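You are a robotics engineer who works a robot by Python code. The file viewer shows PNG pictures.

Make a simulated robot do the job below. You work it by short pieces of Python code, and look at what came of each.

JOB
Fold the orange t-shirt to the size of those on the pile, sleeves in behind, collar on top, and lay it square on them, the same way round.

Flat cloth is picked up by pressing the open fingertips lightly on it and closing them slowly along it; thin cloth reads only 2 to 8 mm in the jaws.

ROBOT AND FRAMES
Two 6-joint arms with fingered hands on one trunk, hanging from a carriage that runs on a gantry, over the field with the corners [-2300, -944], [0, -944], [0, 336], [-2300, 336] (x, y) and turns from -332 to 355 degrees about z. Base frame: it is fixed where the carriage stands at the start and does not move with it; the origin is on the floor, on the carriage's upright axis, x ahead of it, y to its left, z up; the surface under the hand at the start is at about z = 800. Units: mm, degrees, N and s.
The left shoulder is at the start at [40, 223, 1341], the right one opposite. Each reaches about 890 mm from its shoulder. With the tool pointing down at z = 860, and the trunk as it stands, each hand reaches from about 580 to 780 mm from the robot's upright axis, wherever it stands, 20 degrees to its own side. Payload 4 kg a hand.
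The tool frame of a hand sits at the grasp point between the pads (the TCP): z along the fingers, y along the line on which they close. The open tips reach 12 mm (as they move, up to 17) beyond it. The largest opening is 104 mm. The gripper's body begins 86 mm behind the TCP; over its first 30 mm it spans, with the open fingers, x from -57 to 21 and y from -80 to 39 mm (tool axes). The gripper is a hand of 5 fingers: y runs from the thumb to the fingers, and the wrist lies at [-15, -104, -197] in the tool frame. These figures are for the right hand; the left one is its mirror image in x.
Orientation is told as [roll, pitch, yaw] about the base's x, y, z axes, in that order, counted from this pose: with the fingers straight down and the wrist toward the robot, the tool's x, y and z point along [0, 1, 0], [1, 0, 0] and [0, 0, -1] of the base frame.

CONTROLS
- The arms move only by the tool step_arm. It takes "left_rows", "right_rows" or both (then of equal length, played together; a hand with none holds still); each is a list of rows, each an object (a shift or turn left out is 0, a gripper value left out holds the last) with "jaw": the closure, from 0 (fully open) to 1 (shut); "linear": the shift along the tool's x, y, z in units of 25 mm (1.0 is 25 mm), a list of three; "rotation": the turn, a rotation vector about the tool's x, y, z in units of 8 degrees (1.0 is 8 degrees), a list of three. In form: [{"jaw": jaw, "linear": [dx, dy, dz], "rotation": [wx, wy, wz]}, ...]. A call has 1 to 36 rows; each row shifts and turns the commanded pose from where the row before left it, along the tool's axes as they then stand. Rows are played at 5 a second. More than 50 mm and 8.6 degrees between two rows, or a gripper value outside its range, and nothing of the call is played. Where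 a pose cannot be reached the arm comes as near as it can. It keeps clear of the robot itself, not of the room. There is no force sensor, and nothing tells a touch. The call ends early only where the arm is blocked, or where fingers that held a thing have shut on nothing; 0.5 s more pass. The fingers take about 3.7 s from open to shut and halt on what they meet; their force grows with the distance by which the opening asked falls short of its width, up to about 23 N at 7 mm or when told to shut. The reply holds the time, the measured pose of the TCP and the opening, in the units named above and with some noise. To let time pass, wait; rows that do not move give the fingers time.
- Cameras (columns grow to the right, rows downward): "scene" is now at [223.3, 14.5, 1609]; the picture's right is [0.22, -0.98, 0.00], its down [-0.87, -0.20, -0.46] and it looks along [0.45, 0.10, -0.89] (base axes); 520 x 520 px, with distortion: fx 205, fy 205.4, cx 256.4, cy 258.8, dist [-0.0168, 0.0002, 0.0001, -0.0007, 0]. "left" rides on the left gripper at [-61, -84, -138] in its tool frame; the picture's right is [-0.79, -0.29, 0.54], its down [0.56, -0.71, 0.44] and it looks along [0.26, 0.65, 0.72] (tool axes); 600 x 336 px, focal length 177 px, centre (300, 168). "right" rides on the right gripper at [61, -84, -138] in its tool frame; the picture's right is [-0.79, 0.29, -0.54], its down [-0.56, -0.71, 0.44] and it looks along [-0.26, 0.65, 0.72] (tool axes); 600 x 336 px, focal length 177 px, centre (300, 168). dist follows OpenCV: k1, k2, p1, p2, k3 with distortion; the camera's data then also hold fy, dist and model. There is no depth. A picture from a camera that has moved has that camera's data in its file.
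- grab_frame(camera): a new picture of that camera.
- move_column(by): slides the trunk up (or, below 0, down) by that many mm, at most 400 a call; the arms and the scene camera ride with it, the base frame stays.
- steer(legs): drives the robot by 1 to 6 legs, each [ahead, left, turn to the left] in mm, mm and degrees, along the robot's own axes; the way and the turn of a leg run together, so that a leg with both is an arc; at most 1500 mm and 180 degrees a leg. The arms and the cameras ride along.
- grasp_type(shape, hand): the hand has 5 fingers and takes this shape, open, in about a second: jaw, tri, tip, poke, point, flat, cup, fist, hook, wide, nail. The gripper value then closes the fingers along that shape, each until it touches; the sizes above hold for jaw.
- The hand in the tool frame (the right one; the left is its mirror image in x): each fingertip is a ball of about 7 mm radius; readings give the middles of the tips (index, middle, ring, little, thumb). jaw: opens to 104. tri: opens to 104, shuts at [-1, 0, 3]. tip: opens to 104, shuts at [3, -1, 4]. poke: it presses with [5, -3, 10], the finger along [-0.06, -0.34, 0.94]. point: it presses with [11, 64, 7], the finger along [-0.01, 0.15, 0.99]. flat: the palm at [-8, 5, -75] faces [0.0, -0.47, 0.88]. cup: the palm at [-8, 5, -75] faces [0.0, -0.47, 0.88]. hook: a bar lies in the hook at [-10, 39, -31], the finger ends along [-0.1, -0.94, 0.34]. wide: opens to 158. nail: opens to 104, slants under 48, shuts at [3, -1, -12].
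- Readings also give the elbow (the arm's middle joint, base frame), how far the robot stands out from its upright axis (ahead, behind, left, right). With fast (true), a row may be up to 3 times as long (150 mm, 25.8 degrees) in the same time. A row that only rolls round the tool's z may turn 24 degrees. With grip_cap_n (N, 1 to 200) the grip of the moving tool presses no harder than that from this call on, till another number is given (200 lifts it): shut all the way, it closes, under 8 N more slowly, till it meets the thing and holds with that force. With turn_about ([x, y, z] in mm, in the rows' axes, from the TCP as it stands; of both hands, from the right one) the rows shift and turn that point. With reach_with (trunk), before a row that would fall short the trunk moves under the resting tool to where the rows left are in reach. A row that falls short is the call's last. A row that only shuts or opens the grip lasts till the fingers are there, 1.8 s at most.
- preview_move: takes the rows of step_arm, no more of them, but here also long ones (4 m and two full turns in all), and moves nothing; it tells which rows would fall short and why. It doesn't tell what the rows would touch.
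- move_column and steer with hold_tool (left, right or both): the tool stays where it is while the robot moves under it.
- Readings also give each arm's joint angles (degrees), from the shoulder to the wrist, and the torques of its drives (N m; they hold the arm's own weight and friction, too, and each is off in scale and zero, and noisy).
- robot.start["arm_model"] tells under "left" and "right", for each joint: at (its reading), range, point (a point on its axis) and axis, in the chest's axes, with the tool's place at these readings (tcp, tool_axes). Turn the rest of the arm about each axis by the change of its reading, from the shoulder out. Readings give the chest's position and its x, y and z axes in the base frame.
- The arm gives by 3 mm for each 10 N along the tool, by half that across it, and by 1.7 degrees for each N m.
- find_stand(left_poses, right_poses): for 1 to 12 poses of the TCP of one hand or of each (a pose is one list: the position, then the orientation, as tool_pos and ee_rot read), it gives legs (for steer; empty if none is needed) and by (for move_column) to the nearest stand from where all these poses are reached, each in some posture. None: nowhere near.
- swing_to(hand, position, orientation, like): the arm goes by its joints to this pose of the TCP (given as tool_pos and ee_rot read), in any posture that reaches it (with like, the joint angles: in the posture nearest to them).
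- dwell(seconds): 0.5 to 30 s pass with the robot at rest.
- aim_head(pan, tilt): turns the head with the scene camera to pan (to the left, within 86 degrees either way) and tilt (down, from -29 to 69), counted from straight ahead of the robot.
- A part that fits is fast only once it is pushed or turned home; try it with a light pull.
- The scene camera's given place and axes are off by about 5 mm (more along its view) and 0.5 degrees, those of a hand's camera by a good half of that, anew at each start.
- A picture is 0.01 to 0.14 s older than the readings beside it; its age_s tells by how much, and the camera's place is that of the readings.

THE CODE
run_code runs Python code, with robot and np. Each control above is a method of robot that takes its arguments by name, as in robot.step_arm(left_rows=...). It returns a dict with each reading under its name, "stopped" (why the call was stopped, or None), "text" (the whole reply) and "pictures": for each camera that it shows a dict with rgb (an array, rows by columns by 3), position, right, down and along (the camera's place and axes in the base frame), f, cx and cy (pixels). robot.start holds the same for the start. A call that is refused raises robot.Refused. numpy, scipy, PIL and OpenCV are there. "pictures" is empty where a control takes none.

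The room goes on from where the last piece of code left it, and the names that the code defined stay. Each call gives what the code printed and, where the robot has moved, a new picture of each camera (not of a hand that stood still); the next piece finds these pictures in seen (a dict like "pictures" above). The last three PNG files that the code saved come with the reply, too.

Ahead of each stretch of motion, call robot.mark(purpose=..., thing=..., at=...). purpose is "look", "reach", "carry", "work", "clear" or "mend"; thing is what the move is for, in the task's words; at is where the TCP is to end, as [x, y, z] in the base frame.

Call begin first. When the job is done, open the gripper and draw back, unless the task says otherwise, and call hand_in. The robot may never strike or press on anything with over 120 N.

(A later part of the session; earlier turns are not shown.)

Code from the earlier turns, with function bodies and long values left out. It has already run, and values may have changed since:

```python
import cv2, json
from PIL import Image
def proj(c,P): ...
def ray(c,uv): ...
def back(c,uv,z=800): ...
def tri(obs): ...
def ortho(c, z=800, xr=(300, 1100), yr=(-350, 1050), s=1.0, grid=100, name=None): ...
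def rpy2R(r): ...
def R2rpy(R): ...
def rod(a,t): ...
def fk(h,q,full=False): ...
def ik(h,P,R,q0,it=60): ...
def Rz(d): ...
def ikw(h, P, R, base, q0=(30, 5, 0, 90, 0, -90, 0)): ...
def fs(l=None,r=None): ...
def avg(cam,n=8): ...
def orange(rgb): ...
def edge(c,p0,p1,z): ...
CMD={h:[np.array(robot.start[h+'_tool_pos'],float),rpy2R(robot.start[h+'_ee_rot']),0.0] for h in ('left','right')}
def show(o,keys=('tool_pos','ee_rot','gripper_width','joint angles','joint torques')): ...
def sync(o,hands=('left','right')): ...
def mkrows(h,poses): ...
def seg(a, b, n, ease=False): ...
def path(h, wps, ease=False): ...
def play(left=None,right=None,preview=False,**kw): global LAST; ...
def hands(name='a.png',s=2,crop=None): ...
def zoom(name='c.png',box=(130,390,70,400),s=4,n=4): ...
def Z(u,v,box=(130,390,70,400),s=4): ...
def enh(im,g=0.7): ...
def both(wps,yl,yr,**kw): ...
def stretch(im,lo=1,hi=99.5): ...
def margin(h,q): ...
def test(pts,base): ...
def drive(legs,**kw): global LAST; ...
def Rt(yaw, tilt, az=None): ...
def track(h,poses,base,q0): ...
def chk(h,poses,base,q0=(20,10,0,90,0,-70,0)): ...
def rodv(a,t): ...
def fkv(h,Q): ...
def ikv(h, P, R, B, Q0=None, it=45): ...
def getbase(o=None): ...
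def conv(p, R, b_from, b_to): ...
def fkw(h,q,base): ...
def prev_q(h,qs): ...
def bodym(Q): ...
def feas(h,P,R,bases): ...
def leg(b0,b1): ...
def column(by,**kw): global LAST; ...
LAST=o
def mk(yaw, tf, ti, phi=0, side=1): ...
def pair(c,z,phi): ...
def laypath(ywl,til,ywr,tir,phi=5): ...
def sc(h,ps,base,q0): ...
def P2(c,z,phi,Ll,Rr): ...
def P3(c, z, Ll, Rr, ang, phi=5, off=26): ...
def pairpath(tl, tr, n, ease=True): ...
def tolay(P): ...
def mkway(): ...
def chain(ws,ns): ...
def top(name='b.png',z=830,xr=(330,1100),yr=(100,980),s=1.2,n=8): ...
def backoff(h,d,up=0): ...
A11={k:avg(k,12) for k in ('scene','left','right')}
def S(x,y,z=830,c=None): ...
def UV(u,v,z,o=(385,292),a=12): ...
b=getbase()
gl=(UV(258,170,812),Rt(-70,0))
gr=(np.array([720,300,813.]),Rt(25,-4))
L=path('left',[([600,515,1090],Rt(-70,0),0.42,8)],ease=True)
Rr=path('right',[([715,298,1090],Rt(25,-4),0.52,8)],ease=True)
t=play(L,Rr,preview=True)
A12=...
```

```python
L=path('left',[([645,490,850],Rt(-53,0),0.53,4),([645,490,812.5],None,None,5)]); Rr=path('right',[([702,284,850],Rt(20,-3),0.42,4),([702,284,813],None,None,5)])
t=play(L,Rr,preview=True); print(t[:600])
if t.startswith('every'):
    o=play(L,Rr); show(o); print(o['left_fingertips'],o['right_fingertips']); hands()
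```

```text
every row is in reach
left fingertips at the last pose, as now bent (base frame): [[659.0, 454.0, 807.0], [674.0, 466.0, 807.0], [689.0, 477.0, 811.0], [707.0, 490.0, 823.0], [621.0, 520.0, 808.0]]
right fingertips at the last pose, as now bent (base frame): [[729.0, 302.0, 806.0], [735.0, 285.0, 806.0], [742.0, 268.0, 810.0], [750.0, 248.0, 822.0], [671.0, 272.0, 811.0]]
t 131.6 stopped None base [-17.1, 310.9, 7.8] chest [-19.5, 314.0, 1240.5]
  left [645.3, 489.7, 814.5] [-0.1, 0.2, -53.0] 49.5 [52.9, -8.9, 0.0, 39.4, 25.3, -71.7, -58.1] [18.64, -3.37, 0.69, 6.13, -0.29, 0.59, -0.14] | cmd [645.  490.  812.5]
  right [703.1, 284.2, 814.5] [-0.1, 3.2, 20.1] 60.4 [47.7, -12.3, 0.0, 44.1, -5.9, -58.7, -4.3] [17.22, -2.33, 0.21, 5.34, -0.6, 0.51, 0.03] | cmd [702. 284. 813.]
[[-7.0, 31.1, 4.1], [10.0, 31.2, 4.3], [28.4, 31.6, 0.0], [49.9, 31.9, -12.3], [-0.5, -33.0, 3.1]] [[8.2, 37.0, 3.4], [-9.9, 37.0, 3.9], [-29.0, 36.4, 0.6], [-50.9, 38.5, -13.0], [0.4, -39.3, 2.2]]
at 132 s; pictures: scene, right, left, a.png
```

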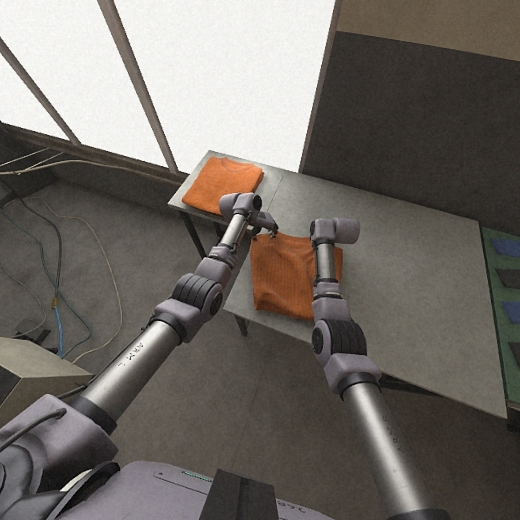

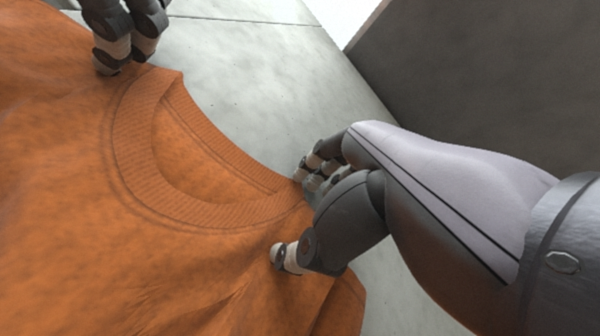

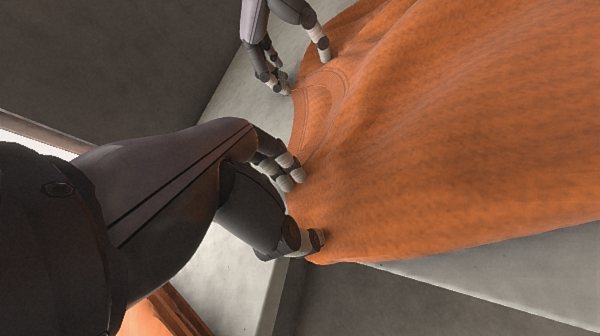

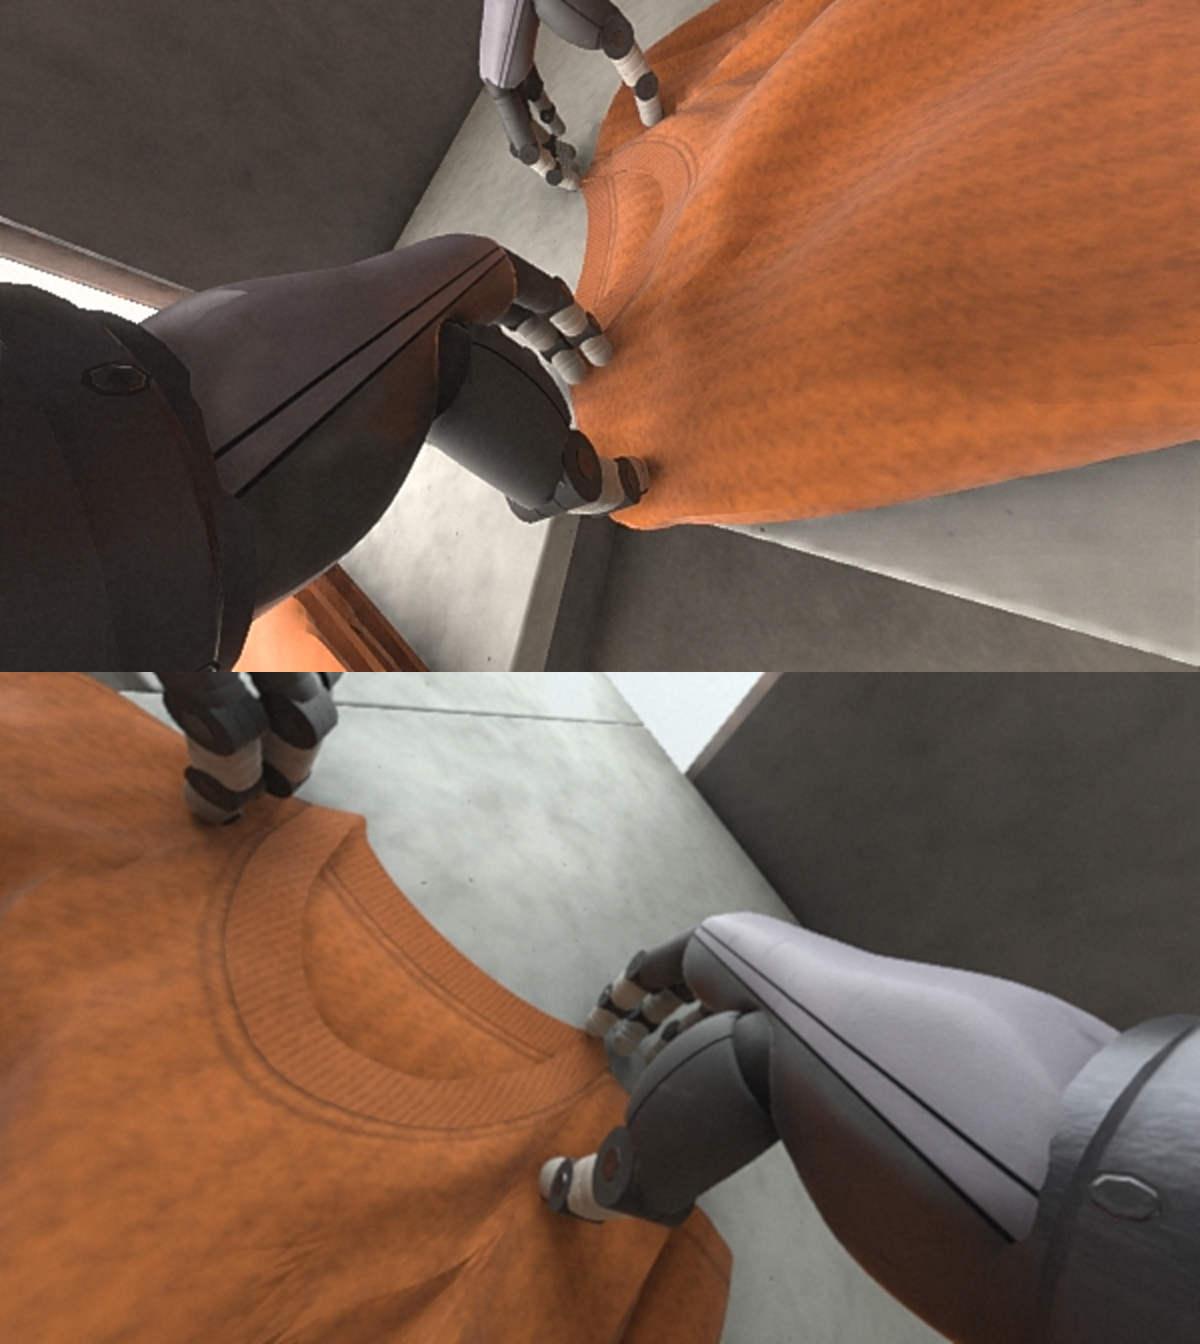

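```python
print(CMD)
hands()
top('b.png',830,(250,1100),(50,980),1.0) if False else None
```

```text
{'left': [array([645. , 490. , 812.5]), array([[ 0.8,  0.6,  0. ],
       [ 0.6, -0.8,  0. ],
       [ 0. ,  0. , -1. ]]), 0.53], 'right': [array([702., 284., 813.]), array([[-0.3,  0.9, -0. ],
       [ 0.9,  0.3, -0. ],
       [ 0. , -0.1, -1. ]]), 0.42]}
at 132 s; pictures: a.png
```

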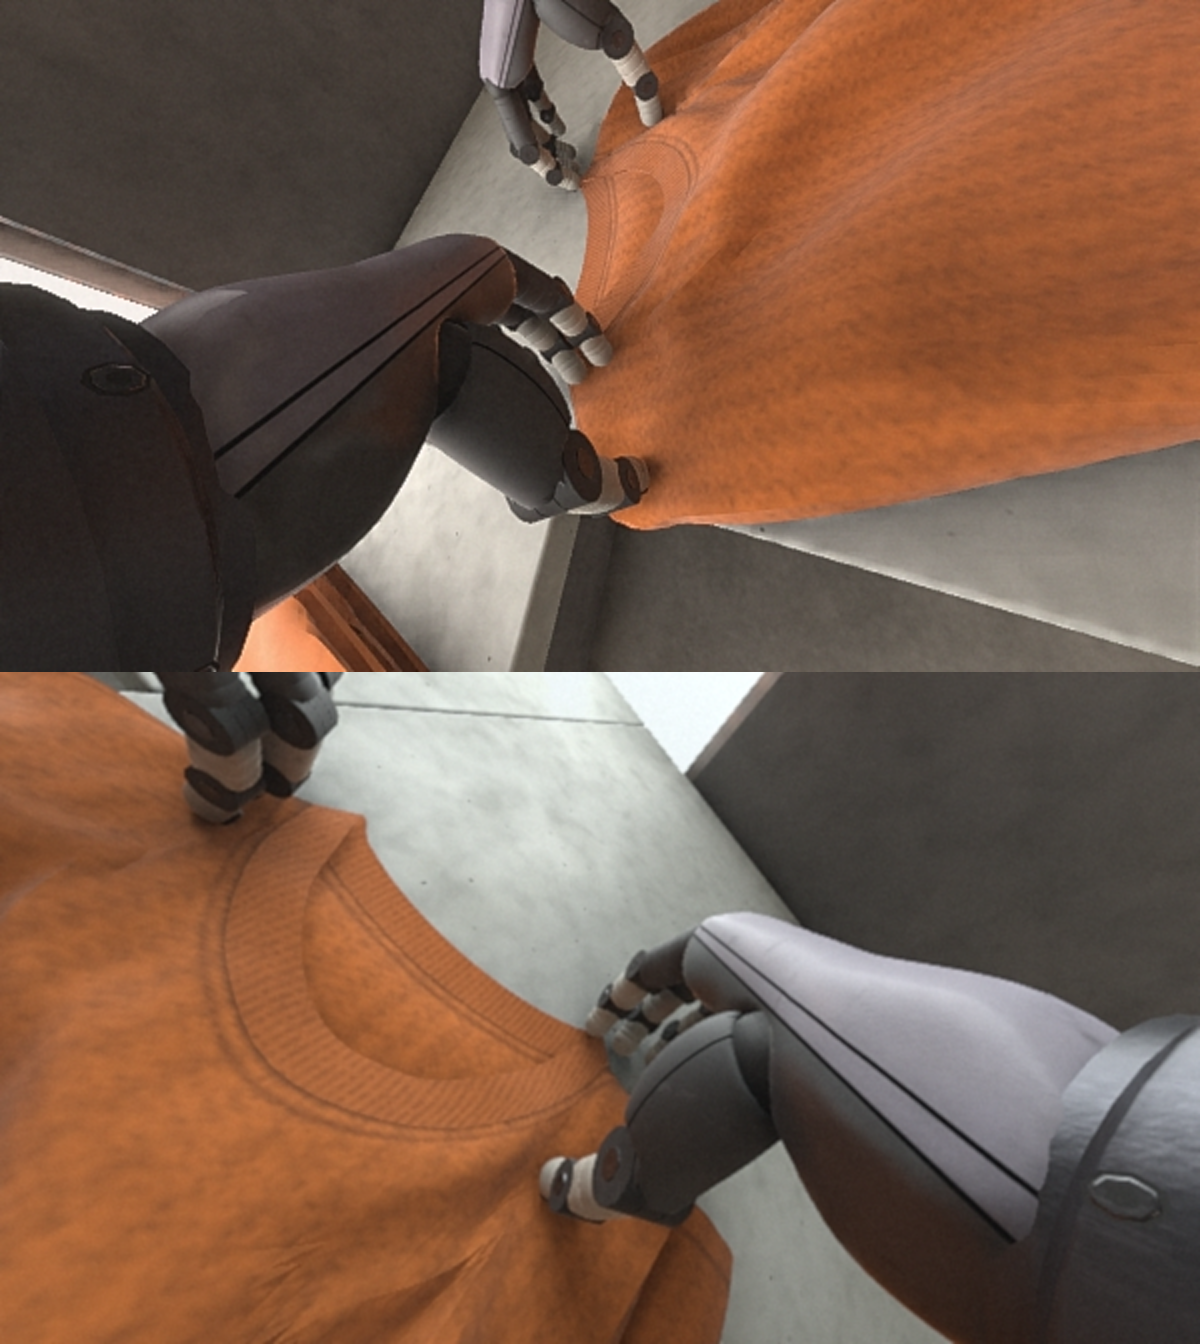

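```python
robot.mark(purpose='mend',thing='top half of the orange t-shirt',at=[678,275,813])
dR=Rz(20)@np.array([-26,0,0.])
dL=Rz(-53)@np.array([8,0,0.])
L=path('left',[(CMD['left'][0]+dL,None,1.0,14),(None,None,1.0,2)])
R=path('right',[(CMD['right'][0]+dR,None,1.0,14),(None,None,1.0,2)])
o=play(L,R); show(o); hands()
```

```text
t 135.3 stopped None base [-17.0, 310.9, 7.8] chest [-19.2, 314.2, 1240.4]
  left [650.7, 483.2, 813.5] [-0.2, -0.1, -53.1] 7.6 [55.0, -9.2, 0.0, 35.1, 25.9, -69.4, -58.8] [19.42, -2.72, 0.69, 6.45, -0.46, 0.66, -0.19] | cmd [649.8 483.6 812.5]
  right [678.6, 275.8, 814.6] [0.0, 2.8, 20.2] 10.9 [40.8, -12.7, 0.0, 56.7, -6.3, -64.2, -6.1] [15.82, -2.56, 0.12, 5.14, -0.91, -0.14, -0.08] | cmd [677.6 275.1 813. ]
at 135 s; pictures: scene, right, left, a.png
```

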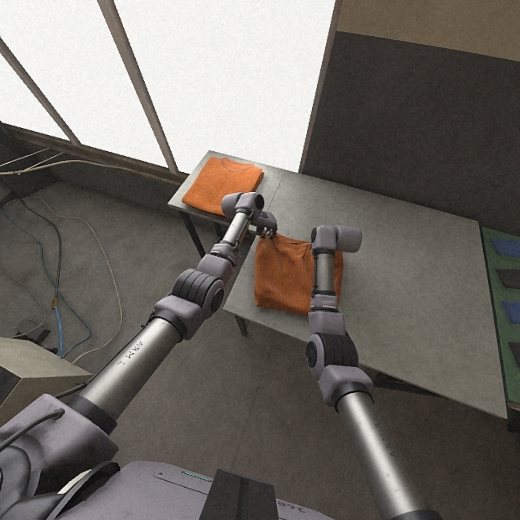

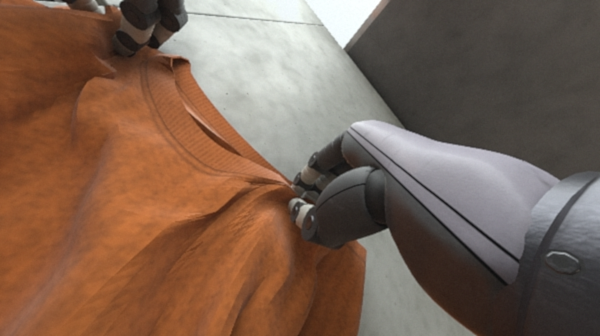

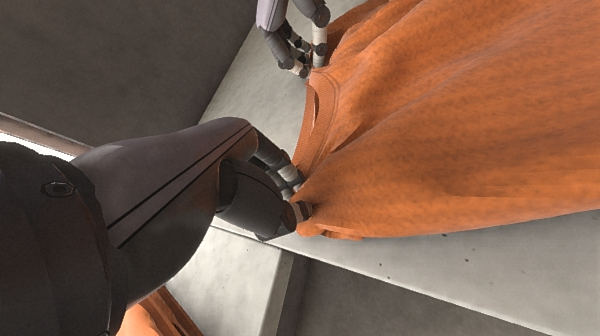

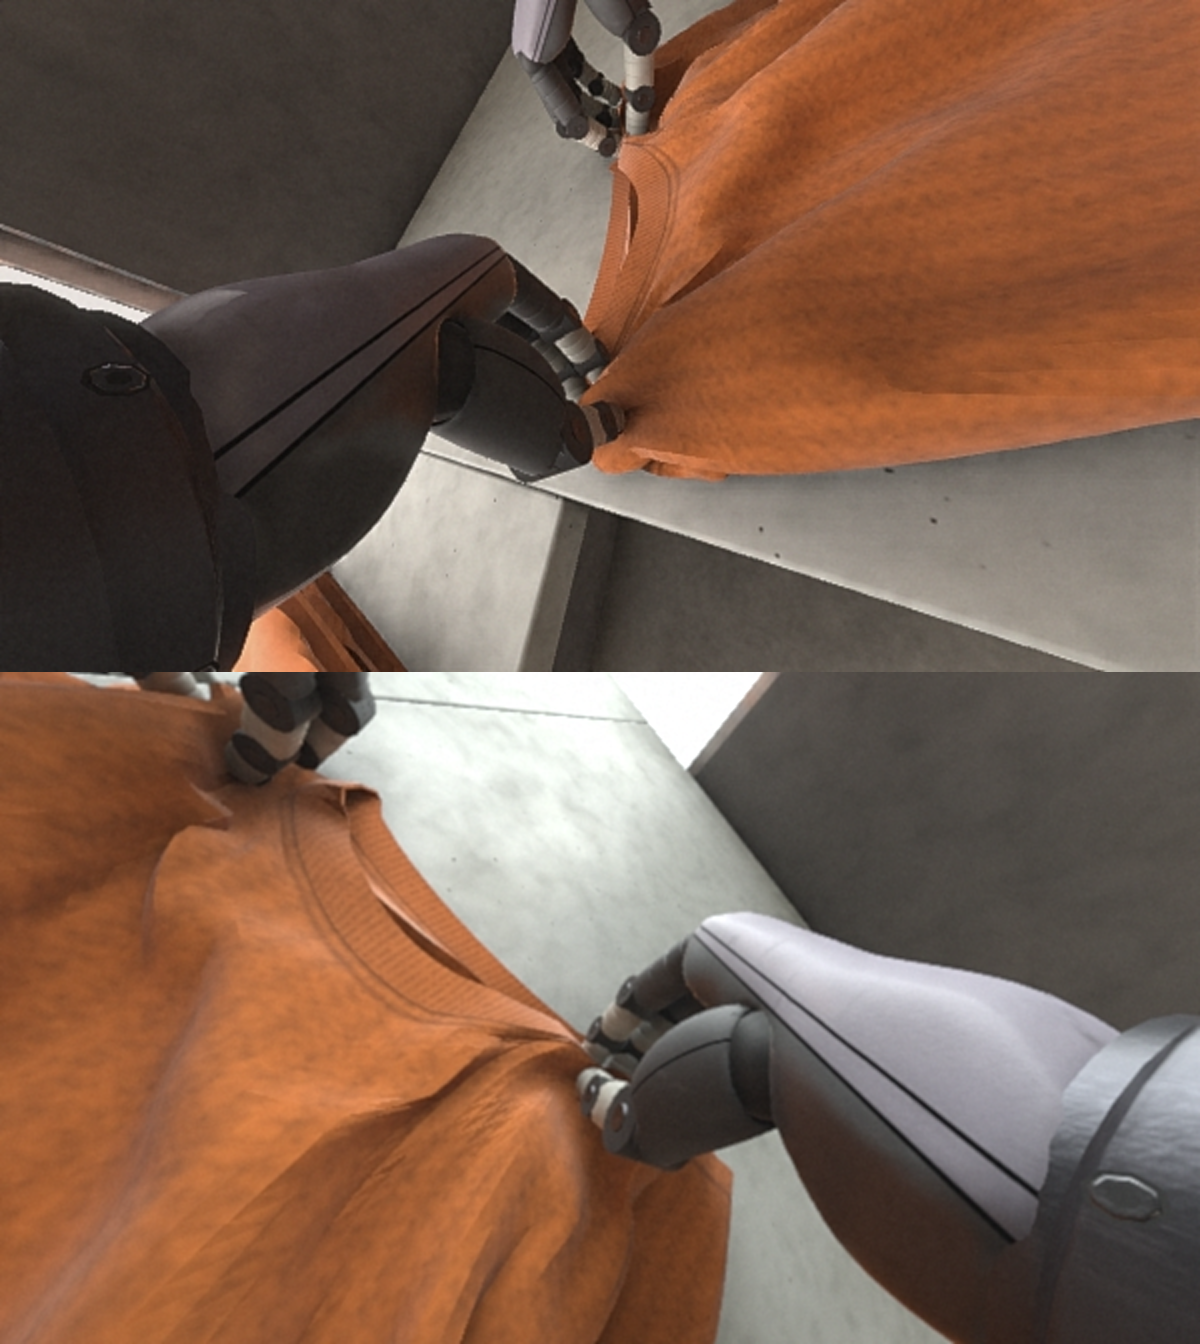

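```python
robot.mark(purpose='mend',thing='top half of the orange t-shirt',at=[635,255,930])
L=path('left',[([628,478,855],Rt(-48,0),None,3),([570,458,930],Rt(-38,0),None,4)])
R=path('right',[([668,270,855],Rt(20,-3),None,3),([630,252,930],Rt(20,-3),None,4)])
print(play(L,R,preview=True))
```

```text
left hand would fall short: row 7 (row 7: the arm would meet the robot's body; short by 15.0 mm and 2.0 degrees; another posture of the arm reaches the last pose; with reach_with the robot looks for a place from which the rows are in reach)
left fingertips at the last pose, as now bent (base frame): [[575.0, 445.0, 925.0], [585.0, 458.0, 925.0], [591.0, 474.0, 929.0], [603.0, 489.0, 941.0], [564.0, 461.0, 928.0]]
right fingertips at the last pose, as now bent (base frame): [[640.0, 263.0, 924.0], [646.0, 247.0, 924.0], [647.0, 229.0, 928.0], [654.0, 212.0, 941.0], [630.0, 254.0, 931.0]]
at 135 s; pictures: scene
```

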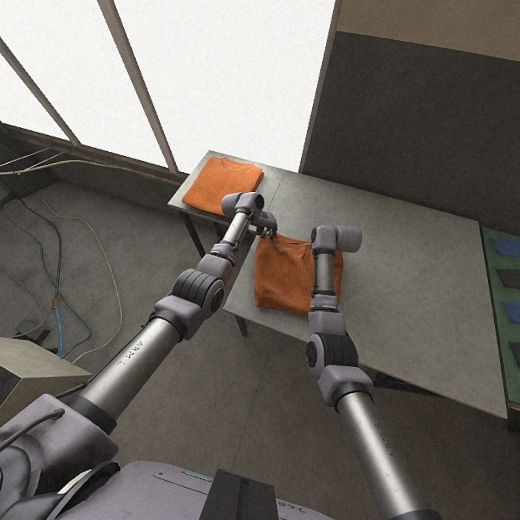

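```python
b=getbase(); ql=LAST['left_joint angles']; qr=LAST['right_joint angles']
res=[]
for yaw in (-60,-53,-45,-35):
    for tilt,az in ((0,0),(15,-30),(15,-60),(15,0),(25,-30),(25,0),(25,-60)):
        m,Q=sc('left',[(np.array([570,458,930.]),Rt(yaw,tilt,az)),(np.array([540,445,950.]),Rt(yaw,tilt,az))],b,ql)
        print(yaw,tilt,az,m.round(0),Q[0].round(0))
```

```text
-60 0 0 [ 4. -0.] [  41.  -15.    0.   82.   21. -103.  -51.]
-60 15 -30 [ 4. -0.] [ 33. -12.   0.  94.  30. -95. -55.]
-60 15 -60 [9. 5.] [ 35.  -8.   0.  89.  39. -96. -50.]
-60 15 0 [-1. -6.] [ 32. -17.   0.  95.  19. -95. -60.]
-60 25 -30 [5. 0.] [ 28.  -9.   0.  99.  38. -87. -58.]
-60 25 0 [ -4. -10.] [ 27. -18.   0. 101.  20. -88. -66.]
-60 25 -60 [12.  8.] [ 32.  -4.   0.  91.  51. -89. -51.]
-53 0 0 [ 2. -3.] [  39.  -16.    0.   85.   16. -101.  -46.]
-53 15 -30 [ 2. -3.] [ 31. -13.   0.  96.  26. -92. -50.]
-53 15 -60 [7. 2.] [ 34. -10.   0.  92.  35. -94. -44.]
-53 15 0 [-3. -9.] [ 31. -18.   0.  97.  15. -92. -55.]
-53 25 -30 [ 3. -2.] [ 26. -11.   0. 101.  34. -84. -53.]
-53 25 0 [ -6. -12.] [ 25. -19.   0. 102.  16. -84. -62.]
-53 25 -60 [10.  6.] [ 30.  -5.   0.  94.  47. -86. -45.]
-45 0 0 [-0. -5.] [ 38. -18.   0.  87.  11. -98. -41.]
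-45 15 -30 [-1. -6.] [ 29. -15.   0.  98.  21. -89. -44.]
-45 15 -60 [ 4. -1.] [ 32. -12.   0.  94.  29. -91. -38.]
-45 15 0 [ -6. -21.] [ 29. -20.   0.  98.  10. -88. -49.]
-45 25 -30 [-0. -5.] [ 24. -13.   0. 103.  30. -81. -47.]
-45 25 0 [ -9. -34.] [ 23. -21.   0. 104.  12. -80. -56.]
-45 25 -60 [7. 3.] [ 28.  -7.   0.  97.  41. -84. -38.]
-35 0 0 [ -4. -22.] [ 35. -21.   0.  89.   3. -95. -34.]
-35 15 -30 [ -5. -10.] [ 27. -18.   0. 100.  14. -85. -37.]
-35 15 -60 [ 1. -5.] [ 30. -14.   0.  97.  21. -89. -30.]
-35 15 0 [ -2. -54.] [ 26. -23.   0. 100.   4. -83. -42.]
-35 25 -30 [-4. -9.] [ 22. -16.   0. 104.  22. -77. -39.]
-35 25 0 [-12. -65.] [ 20. -23.   0. 105.   6. -74. -49.]
-35 25 -60 [ 4. -1.] [ 26. -10.   0.  99.  34. -81. -29.]
at 135 s; pictures: none, as the robot has not moved
```

```python
robot.mark(purpose='mend',thing='top half of the orange t-shirt',at=[630,252,930])
L=path('left',[([628,478,855],Rt(-53,7,-60),None,3),([570,458,930],Rt(-53,20,-60),None,4)])
R=path('right',[([668,270,855],Rt(20,-3),None,3),([630,252,930],Rt(20,-3),None,4)])
t=play(L,R,preview=True); print(t[:200])
if 'fall short' not in t:
    o=play(L,R); show(o); hands()
```

```text
every row is in reach
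left fingertips at the last pose, as now bent (base frame): [[571.0, 443.0, 930.0], [585.0, 453.0, 929.0], [594.0, 468.0, 930.0], [608.0, 482.0, 941.0], [565.0, 461.0, 926.0]]
ri
t 137.3 stopped None base [-17.0, 310.9, 7.8] chest [-19.7, 313.9, 1240.4]
  left [569.6, 456.9, 929.5] [-2.8, -19.6, -52.5] 5.0 [31.8, -7.5, 0.0, 93.0, 40.4, -90.3, -44.0] [17.86, -2.7, 0.54, 7.46, 0.32, 0.83, -0.02] | cmd [570. 458. 930.]
  right [629.5, 251.7, 929.8] [-0.1, 3.0, 20.2] 10.6 [37.5, -14.8, 0.0, 85.3, -7.9, -89.4, -9.3] [16.99, -3.66, 0.24, 6.08, -0.83, 0.56, 0.03] | cmd [630. 252. 930.]
at 137 s; pictures: scene, right, left, a.png
```

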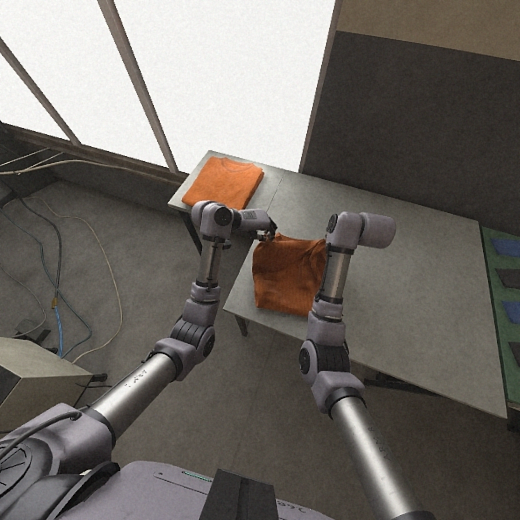

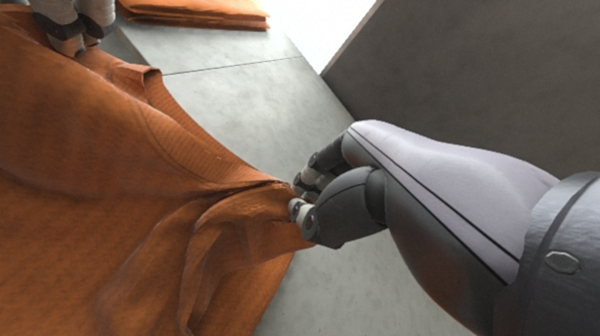

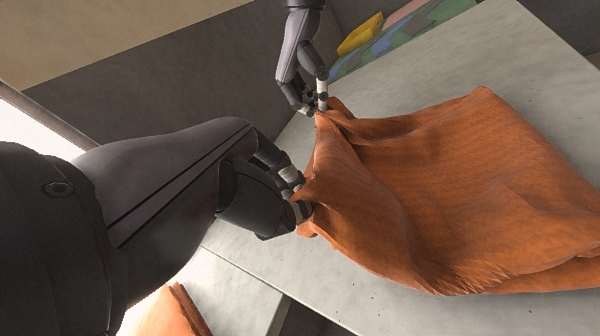

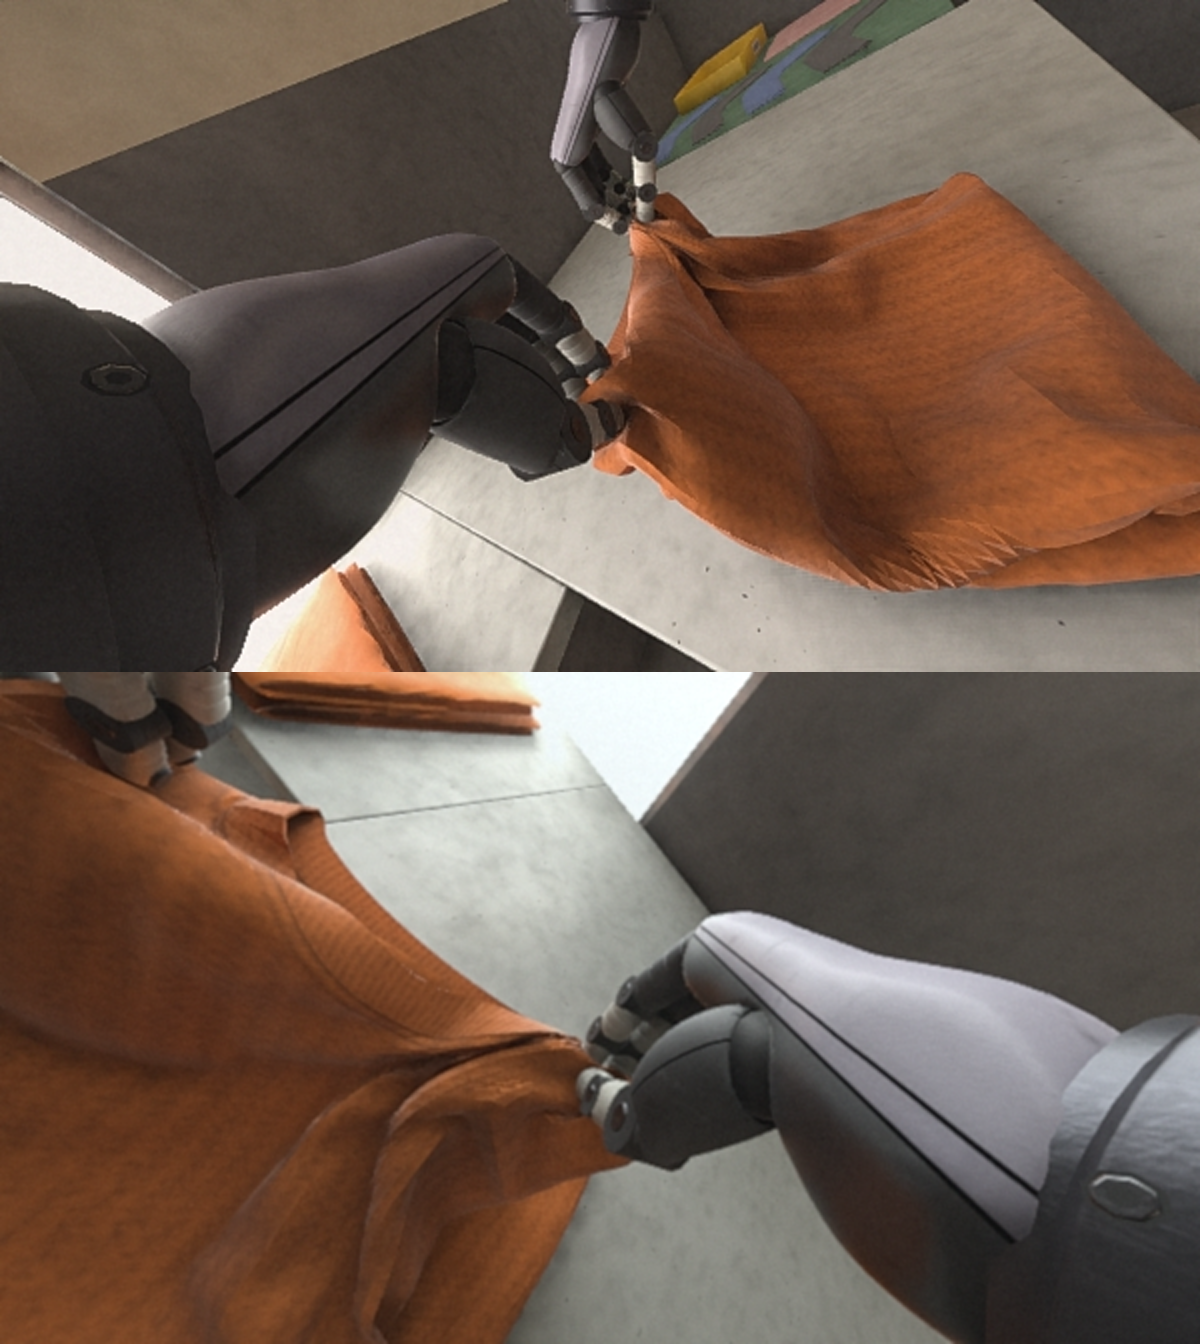

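```python
cr=avg('right',6); cl=avg('left',6); cs=avg('scene',8)
for uv in [(294,255),(275,295),(260,334)]:
    print('R',uv,[back(cr,uv,z).round(0) for z in (805,850,890)])
for uv in [(483,87),(440,294),(599,286),(330,245),(380,275),(360,117),(420,109)]:
    print('L',uv,[back(cl,uv,z).round(0) for z in (805,850,890)])
ortho(cs,z=815,xr=(300,900),yr=(80,620),s=1.8,grid=50,name='b.png')
Image.fromarray(np.vstack([cv2.resize(np.clip((c['rgb']/255.)**0.7*255,0,255).astype(np.uint8),None,fx=2.4,fy=2.4,interpolation=cv2.INTER_CUBIC) for c in (cl,cr)])).save('a.png')
```

```text
R (294, 255) [array([646., 175., 805.]), array([627., 193., 850.]), array([611., 209., 890.])]
R (275, 295) [array([590., 163., 805.]), array([581., 184., 850.]), array([573., 202., 890.])]
R (260, 334) [array([551., 151., 805.]), array([549., 173., 850.]), array([546., 193., 890.])]
L (483, 87) [array([423., 129., 805.]), array([428., 207., 850.]), array([433., 276., 890.])]
L (440, 294) [array([485., 467., 805.]), array([478., 478., 850.]), array([472., 488., 890.])]
L (599, 286) [array([398., 433., 805.]), array([408., 451., 850.]), array([417., 467., 890.])]
L (330, 245) [array([616., 446., 805.]), array([583., 462., 850.]), array([554., 475., 890.])]
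L (380, 275) [array([539., 466., 805.]), array([521., 478., 850.]), array([506., 488., 890.])]
L (360, 117) [array([655.,  92., 805.]), array([614., 177., 850.]), array([578., 253., 890.])]
L (420, 109) [array([514., 141., 805.]), array([501., 216., 850.]), array([490., 283., 890.])]
at 137 s; pictures: b.png, a.png
```

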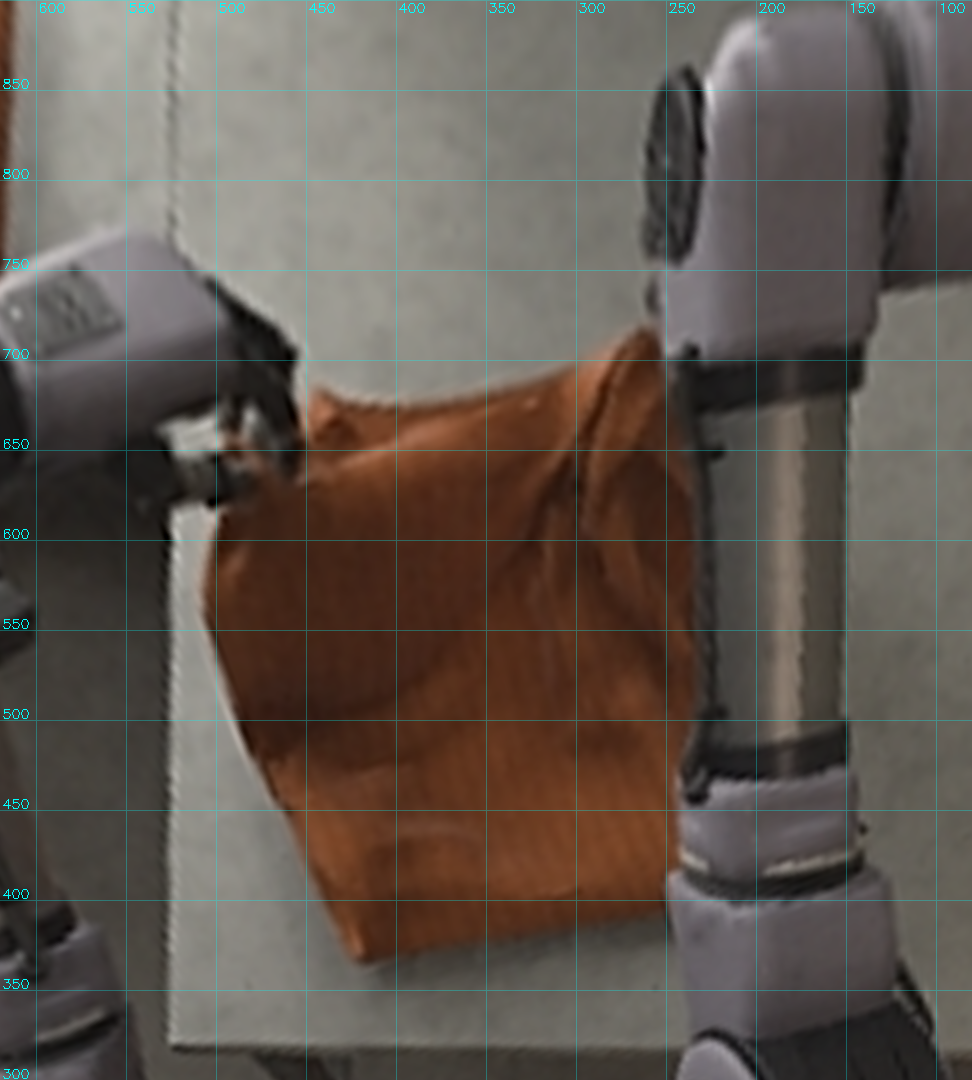

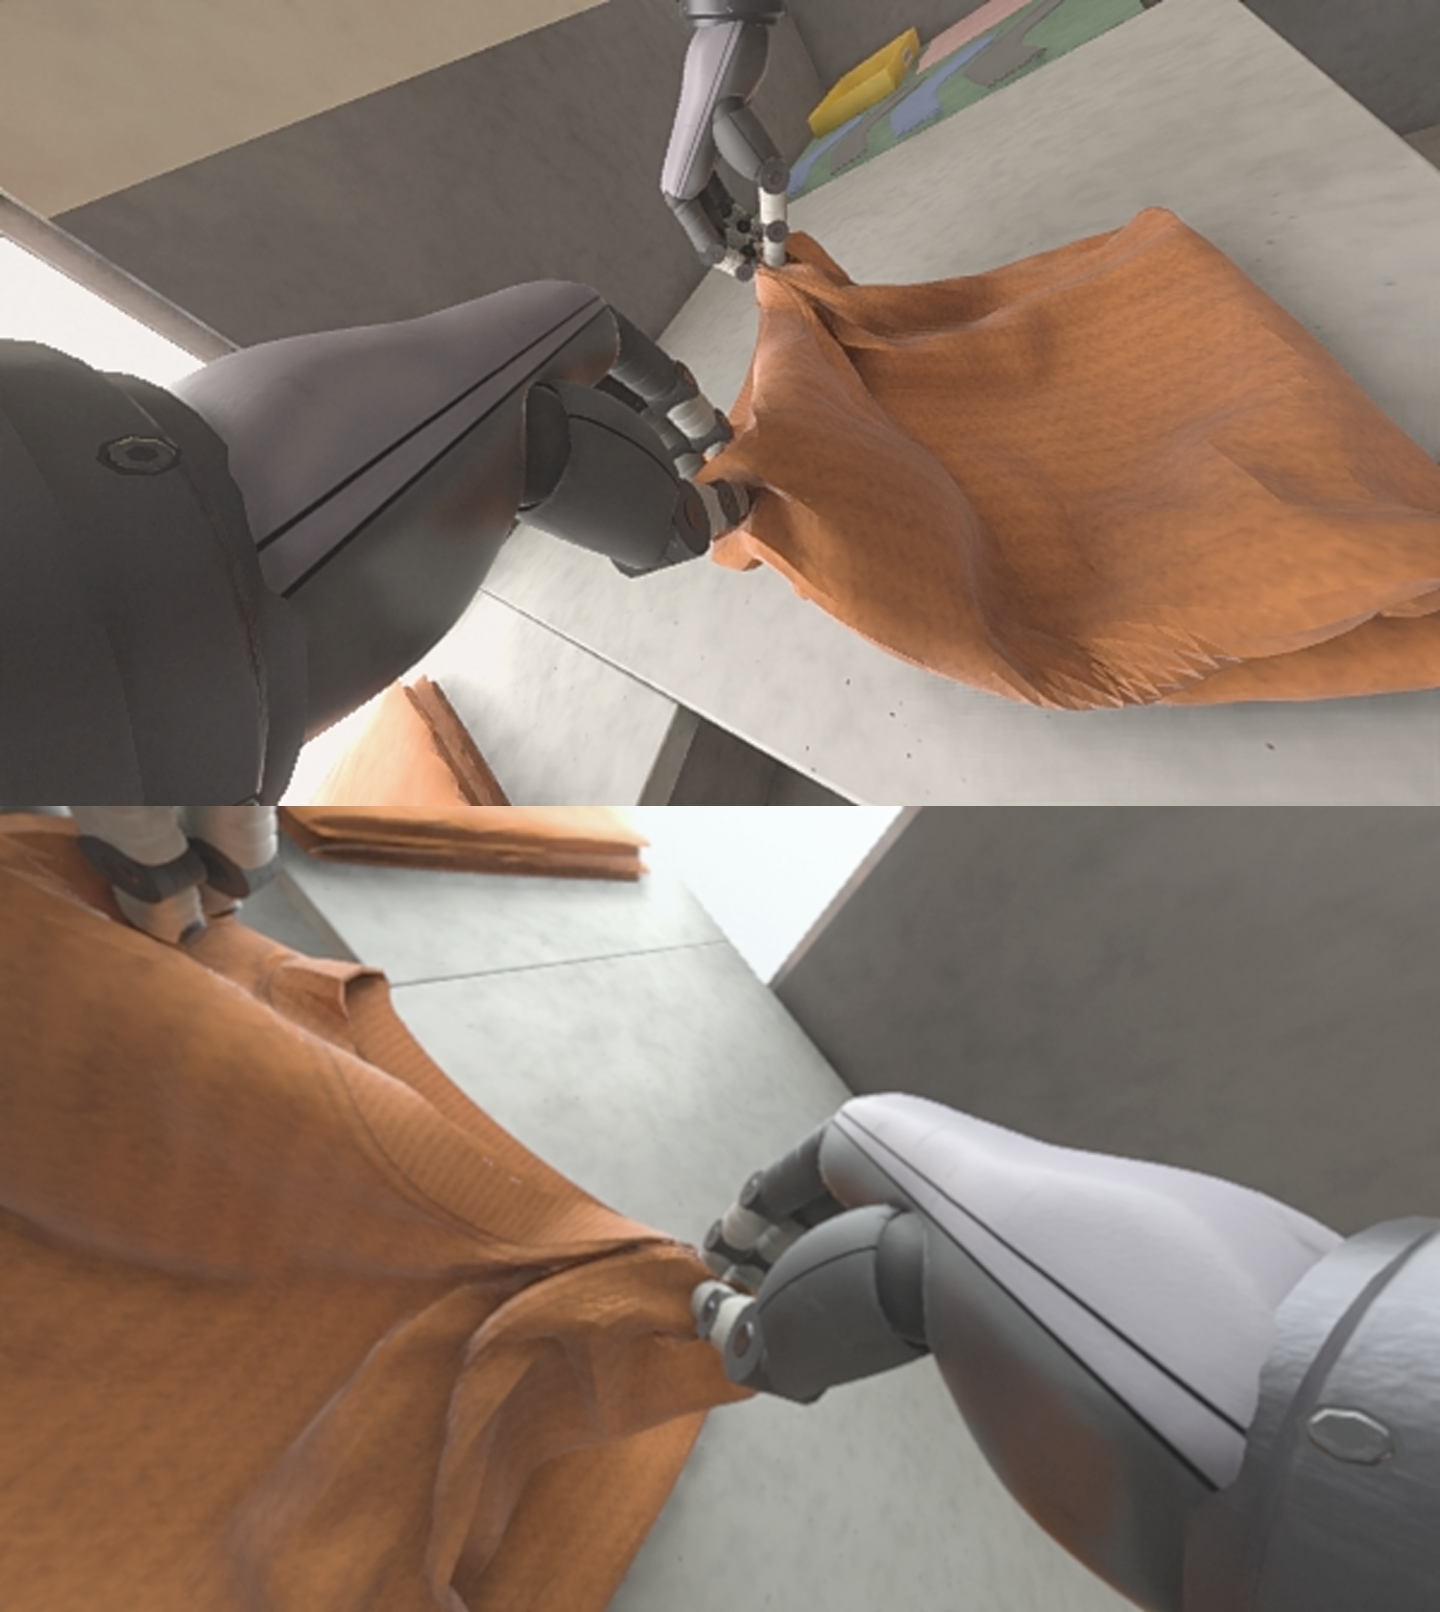

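```python
for nm,c in (('L',cl),('R',cr),('S',cs)):
    print(nm,[np.round(proj(c,np.array(p,float)),0) for p in [(698,188,805),(680,260,805),(650,400,805),(640,440,805),(412,165,815),(358,420,815)]])
imL=cv2.resize(cl['rgb'][60:300,270:600],None,fx=4,fy=4,interpolation=cv2.INTER_CUBIC)
Image.fromarray(stretch(imL) if False else imL).save('a.png')
zoom('c.png',box=(200,340,220,380),s=7,n=8)
```

```text
L [array([336., 143.]), array([333., 162.]), array([322., 216.]), array([319., 238.]), array([496.,  89.]), array([732., 280.])]
R [array([307., 225.]), array([274., 199.]), array([203., 141.]), array([179., 123.]), array([ 96., 562.]), array([-511.,  374.])]
S [array([340., 249.]), array([321., 247.]), array([286., 243.]), array([275., 242.]), array([333., 320.]), array([256., 309.])]
at 137 s; pictures: a.png, c.png
```

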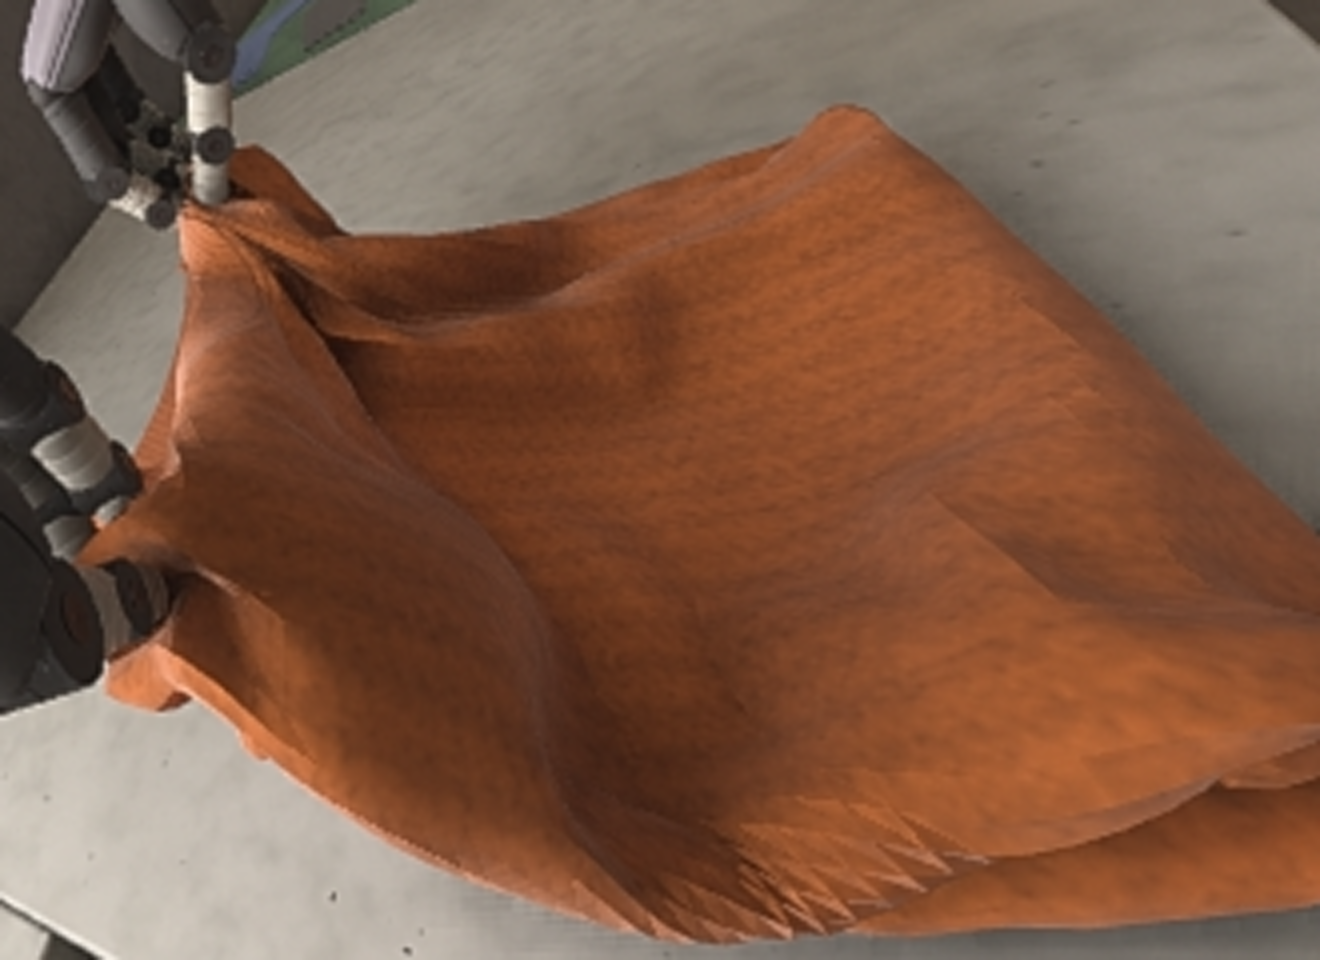

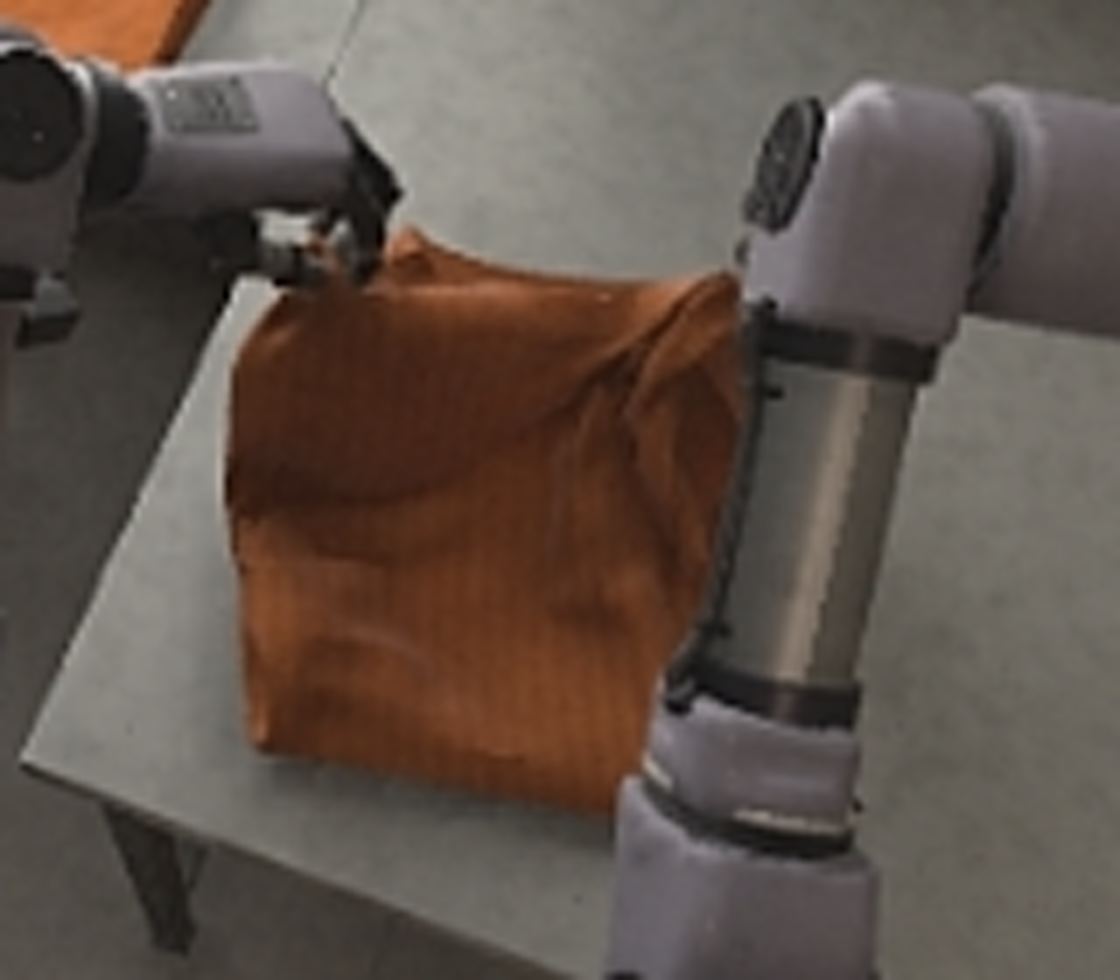

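```python
def toUV(p,o=(385,292),a=12):
    v=Rz(-a)@np.array([p[0]-o[0],p[1]-o[1],0]); return np.array([v[0],v[1],p[2]]).round(0)
print(cl['position'],cr['position'],cs['position'])
def omask(c):
    r=c['rgb'].astype(float); return (r[...,0]-r[...,2])/(r.sum(-1)+1)>0.16
m=omask(cl)
for u in range(400,600,20):
    ys=np.where(m[:,u])[0]; ys=ys[ys>60]
    print(u,ys.min(),ys.max(),'near',[toUV(back(cl,(u,ys.max()+.5),z)) for z in (805,815)],'far',[toUV(back(cl,(u,ys.min()-.5),z)) for z in (808,825)])
m=omask(cr)
for v in range(258,336,15):
    xs=np.where(m[v,:330])[0]; print(v,xs.max(),[toUV(back(cr,(xs.max()+.5,v),z)) for z in (805,812)])
ortho(cl,z=808,xr=(300,750),yr=(80,560),s=2,grid=50,name='b.png')
```

```text
[ 449.6  524.  1033.2] [ 535.9  282.6 1070.6] [ 199.6  358.  1508.8]
400 115 283 near [array([167., 145., 805.]), array([165., 148., 815.])] far [array([ 130., -179.,  808.]), array([ 129., -149.,  825.])]
420 110 290 near [array([150., 150., 805.]), array([148., 152., 815.])] far [array([  95., -168.,  808.]), array([  97., -139.,  825.])]
440 104 293 near [array([134., 150., 805.]), array([133., 153., 815.])] far [array([  64., -162.,  808.]), array([  68., -134.,  825.])]
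460 97 293 near [array([119., 148., 805.]), array([119., 151., 815.])] far [array([  36., -160.,  808.]), array([  41., -132.,  825.])]
480 86 292 near [array([106., 146., 805.]), array([106., 149., 815.])] far [array([   6., -170.,  808.]), array([  14., -141.,  825.])]
500 98 293 near [array([ 94., 145., 805.]), array([ 94., 148., 815.])] far [array([   1., -116.,  808.]), array([ 10., -91., 825.])]
520 116 291 near [array([ 82., 143., 805.]), array([ 83., 146., 815.])] far [array([  2., -62., 808.]), array([ 10., -41., 825.])]
540 134 291 near [array([ 71., 141., 805.]), array([ 73., 145., 815.])] far [array([  3., -21., 808.]), array([ 11.,  -3., 825.])]
560 154 290 near [array([ 61., 140., 805.]), array([ 63., 143., 815.])] far [array([  4.,  14., 808.]), array([ 12.,  29., 825.])]
580 176 287 near [array([ 51., 137., 805.]), array([ 53., 140., 815.])] far [array([  7.,  44., 808.]), array([ 15.,  57., 825.])]
258 292 [array([ 226., -169.,  805.]), array([ 224., -165.,  812.])]
273 285 [array([ 203., -169.,  805.]), array([ 202., -165.,  812.])]
288 277 [array([ 182., -167.,  805.]), array([ 181., -164.,  812.])]
303 269 [array([ 163., -166.,  805.]), array([ 163., -163.,  812.])]
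318 261 [array([ 146., -165.,  805.]), array([ 146., -162.,  812.])]
333 252 [array([ 130., -163.,  805.]), array([ 131., -160.,  812.])]
at 137 s; pictures: b.png
```

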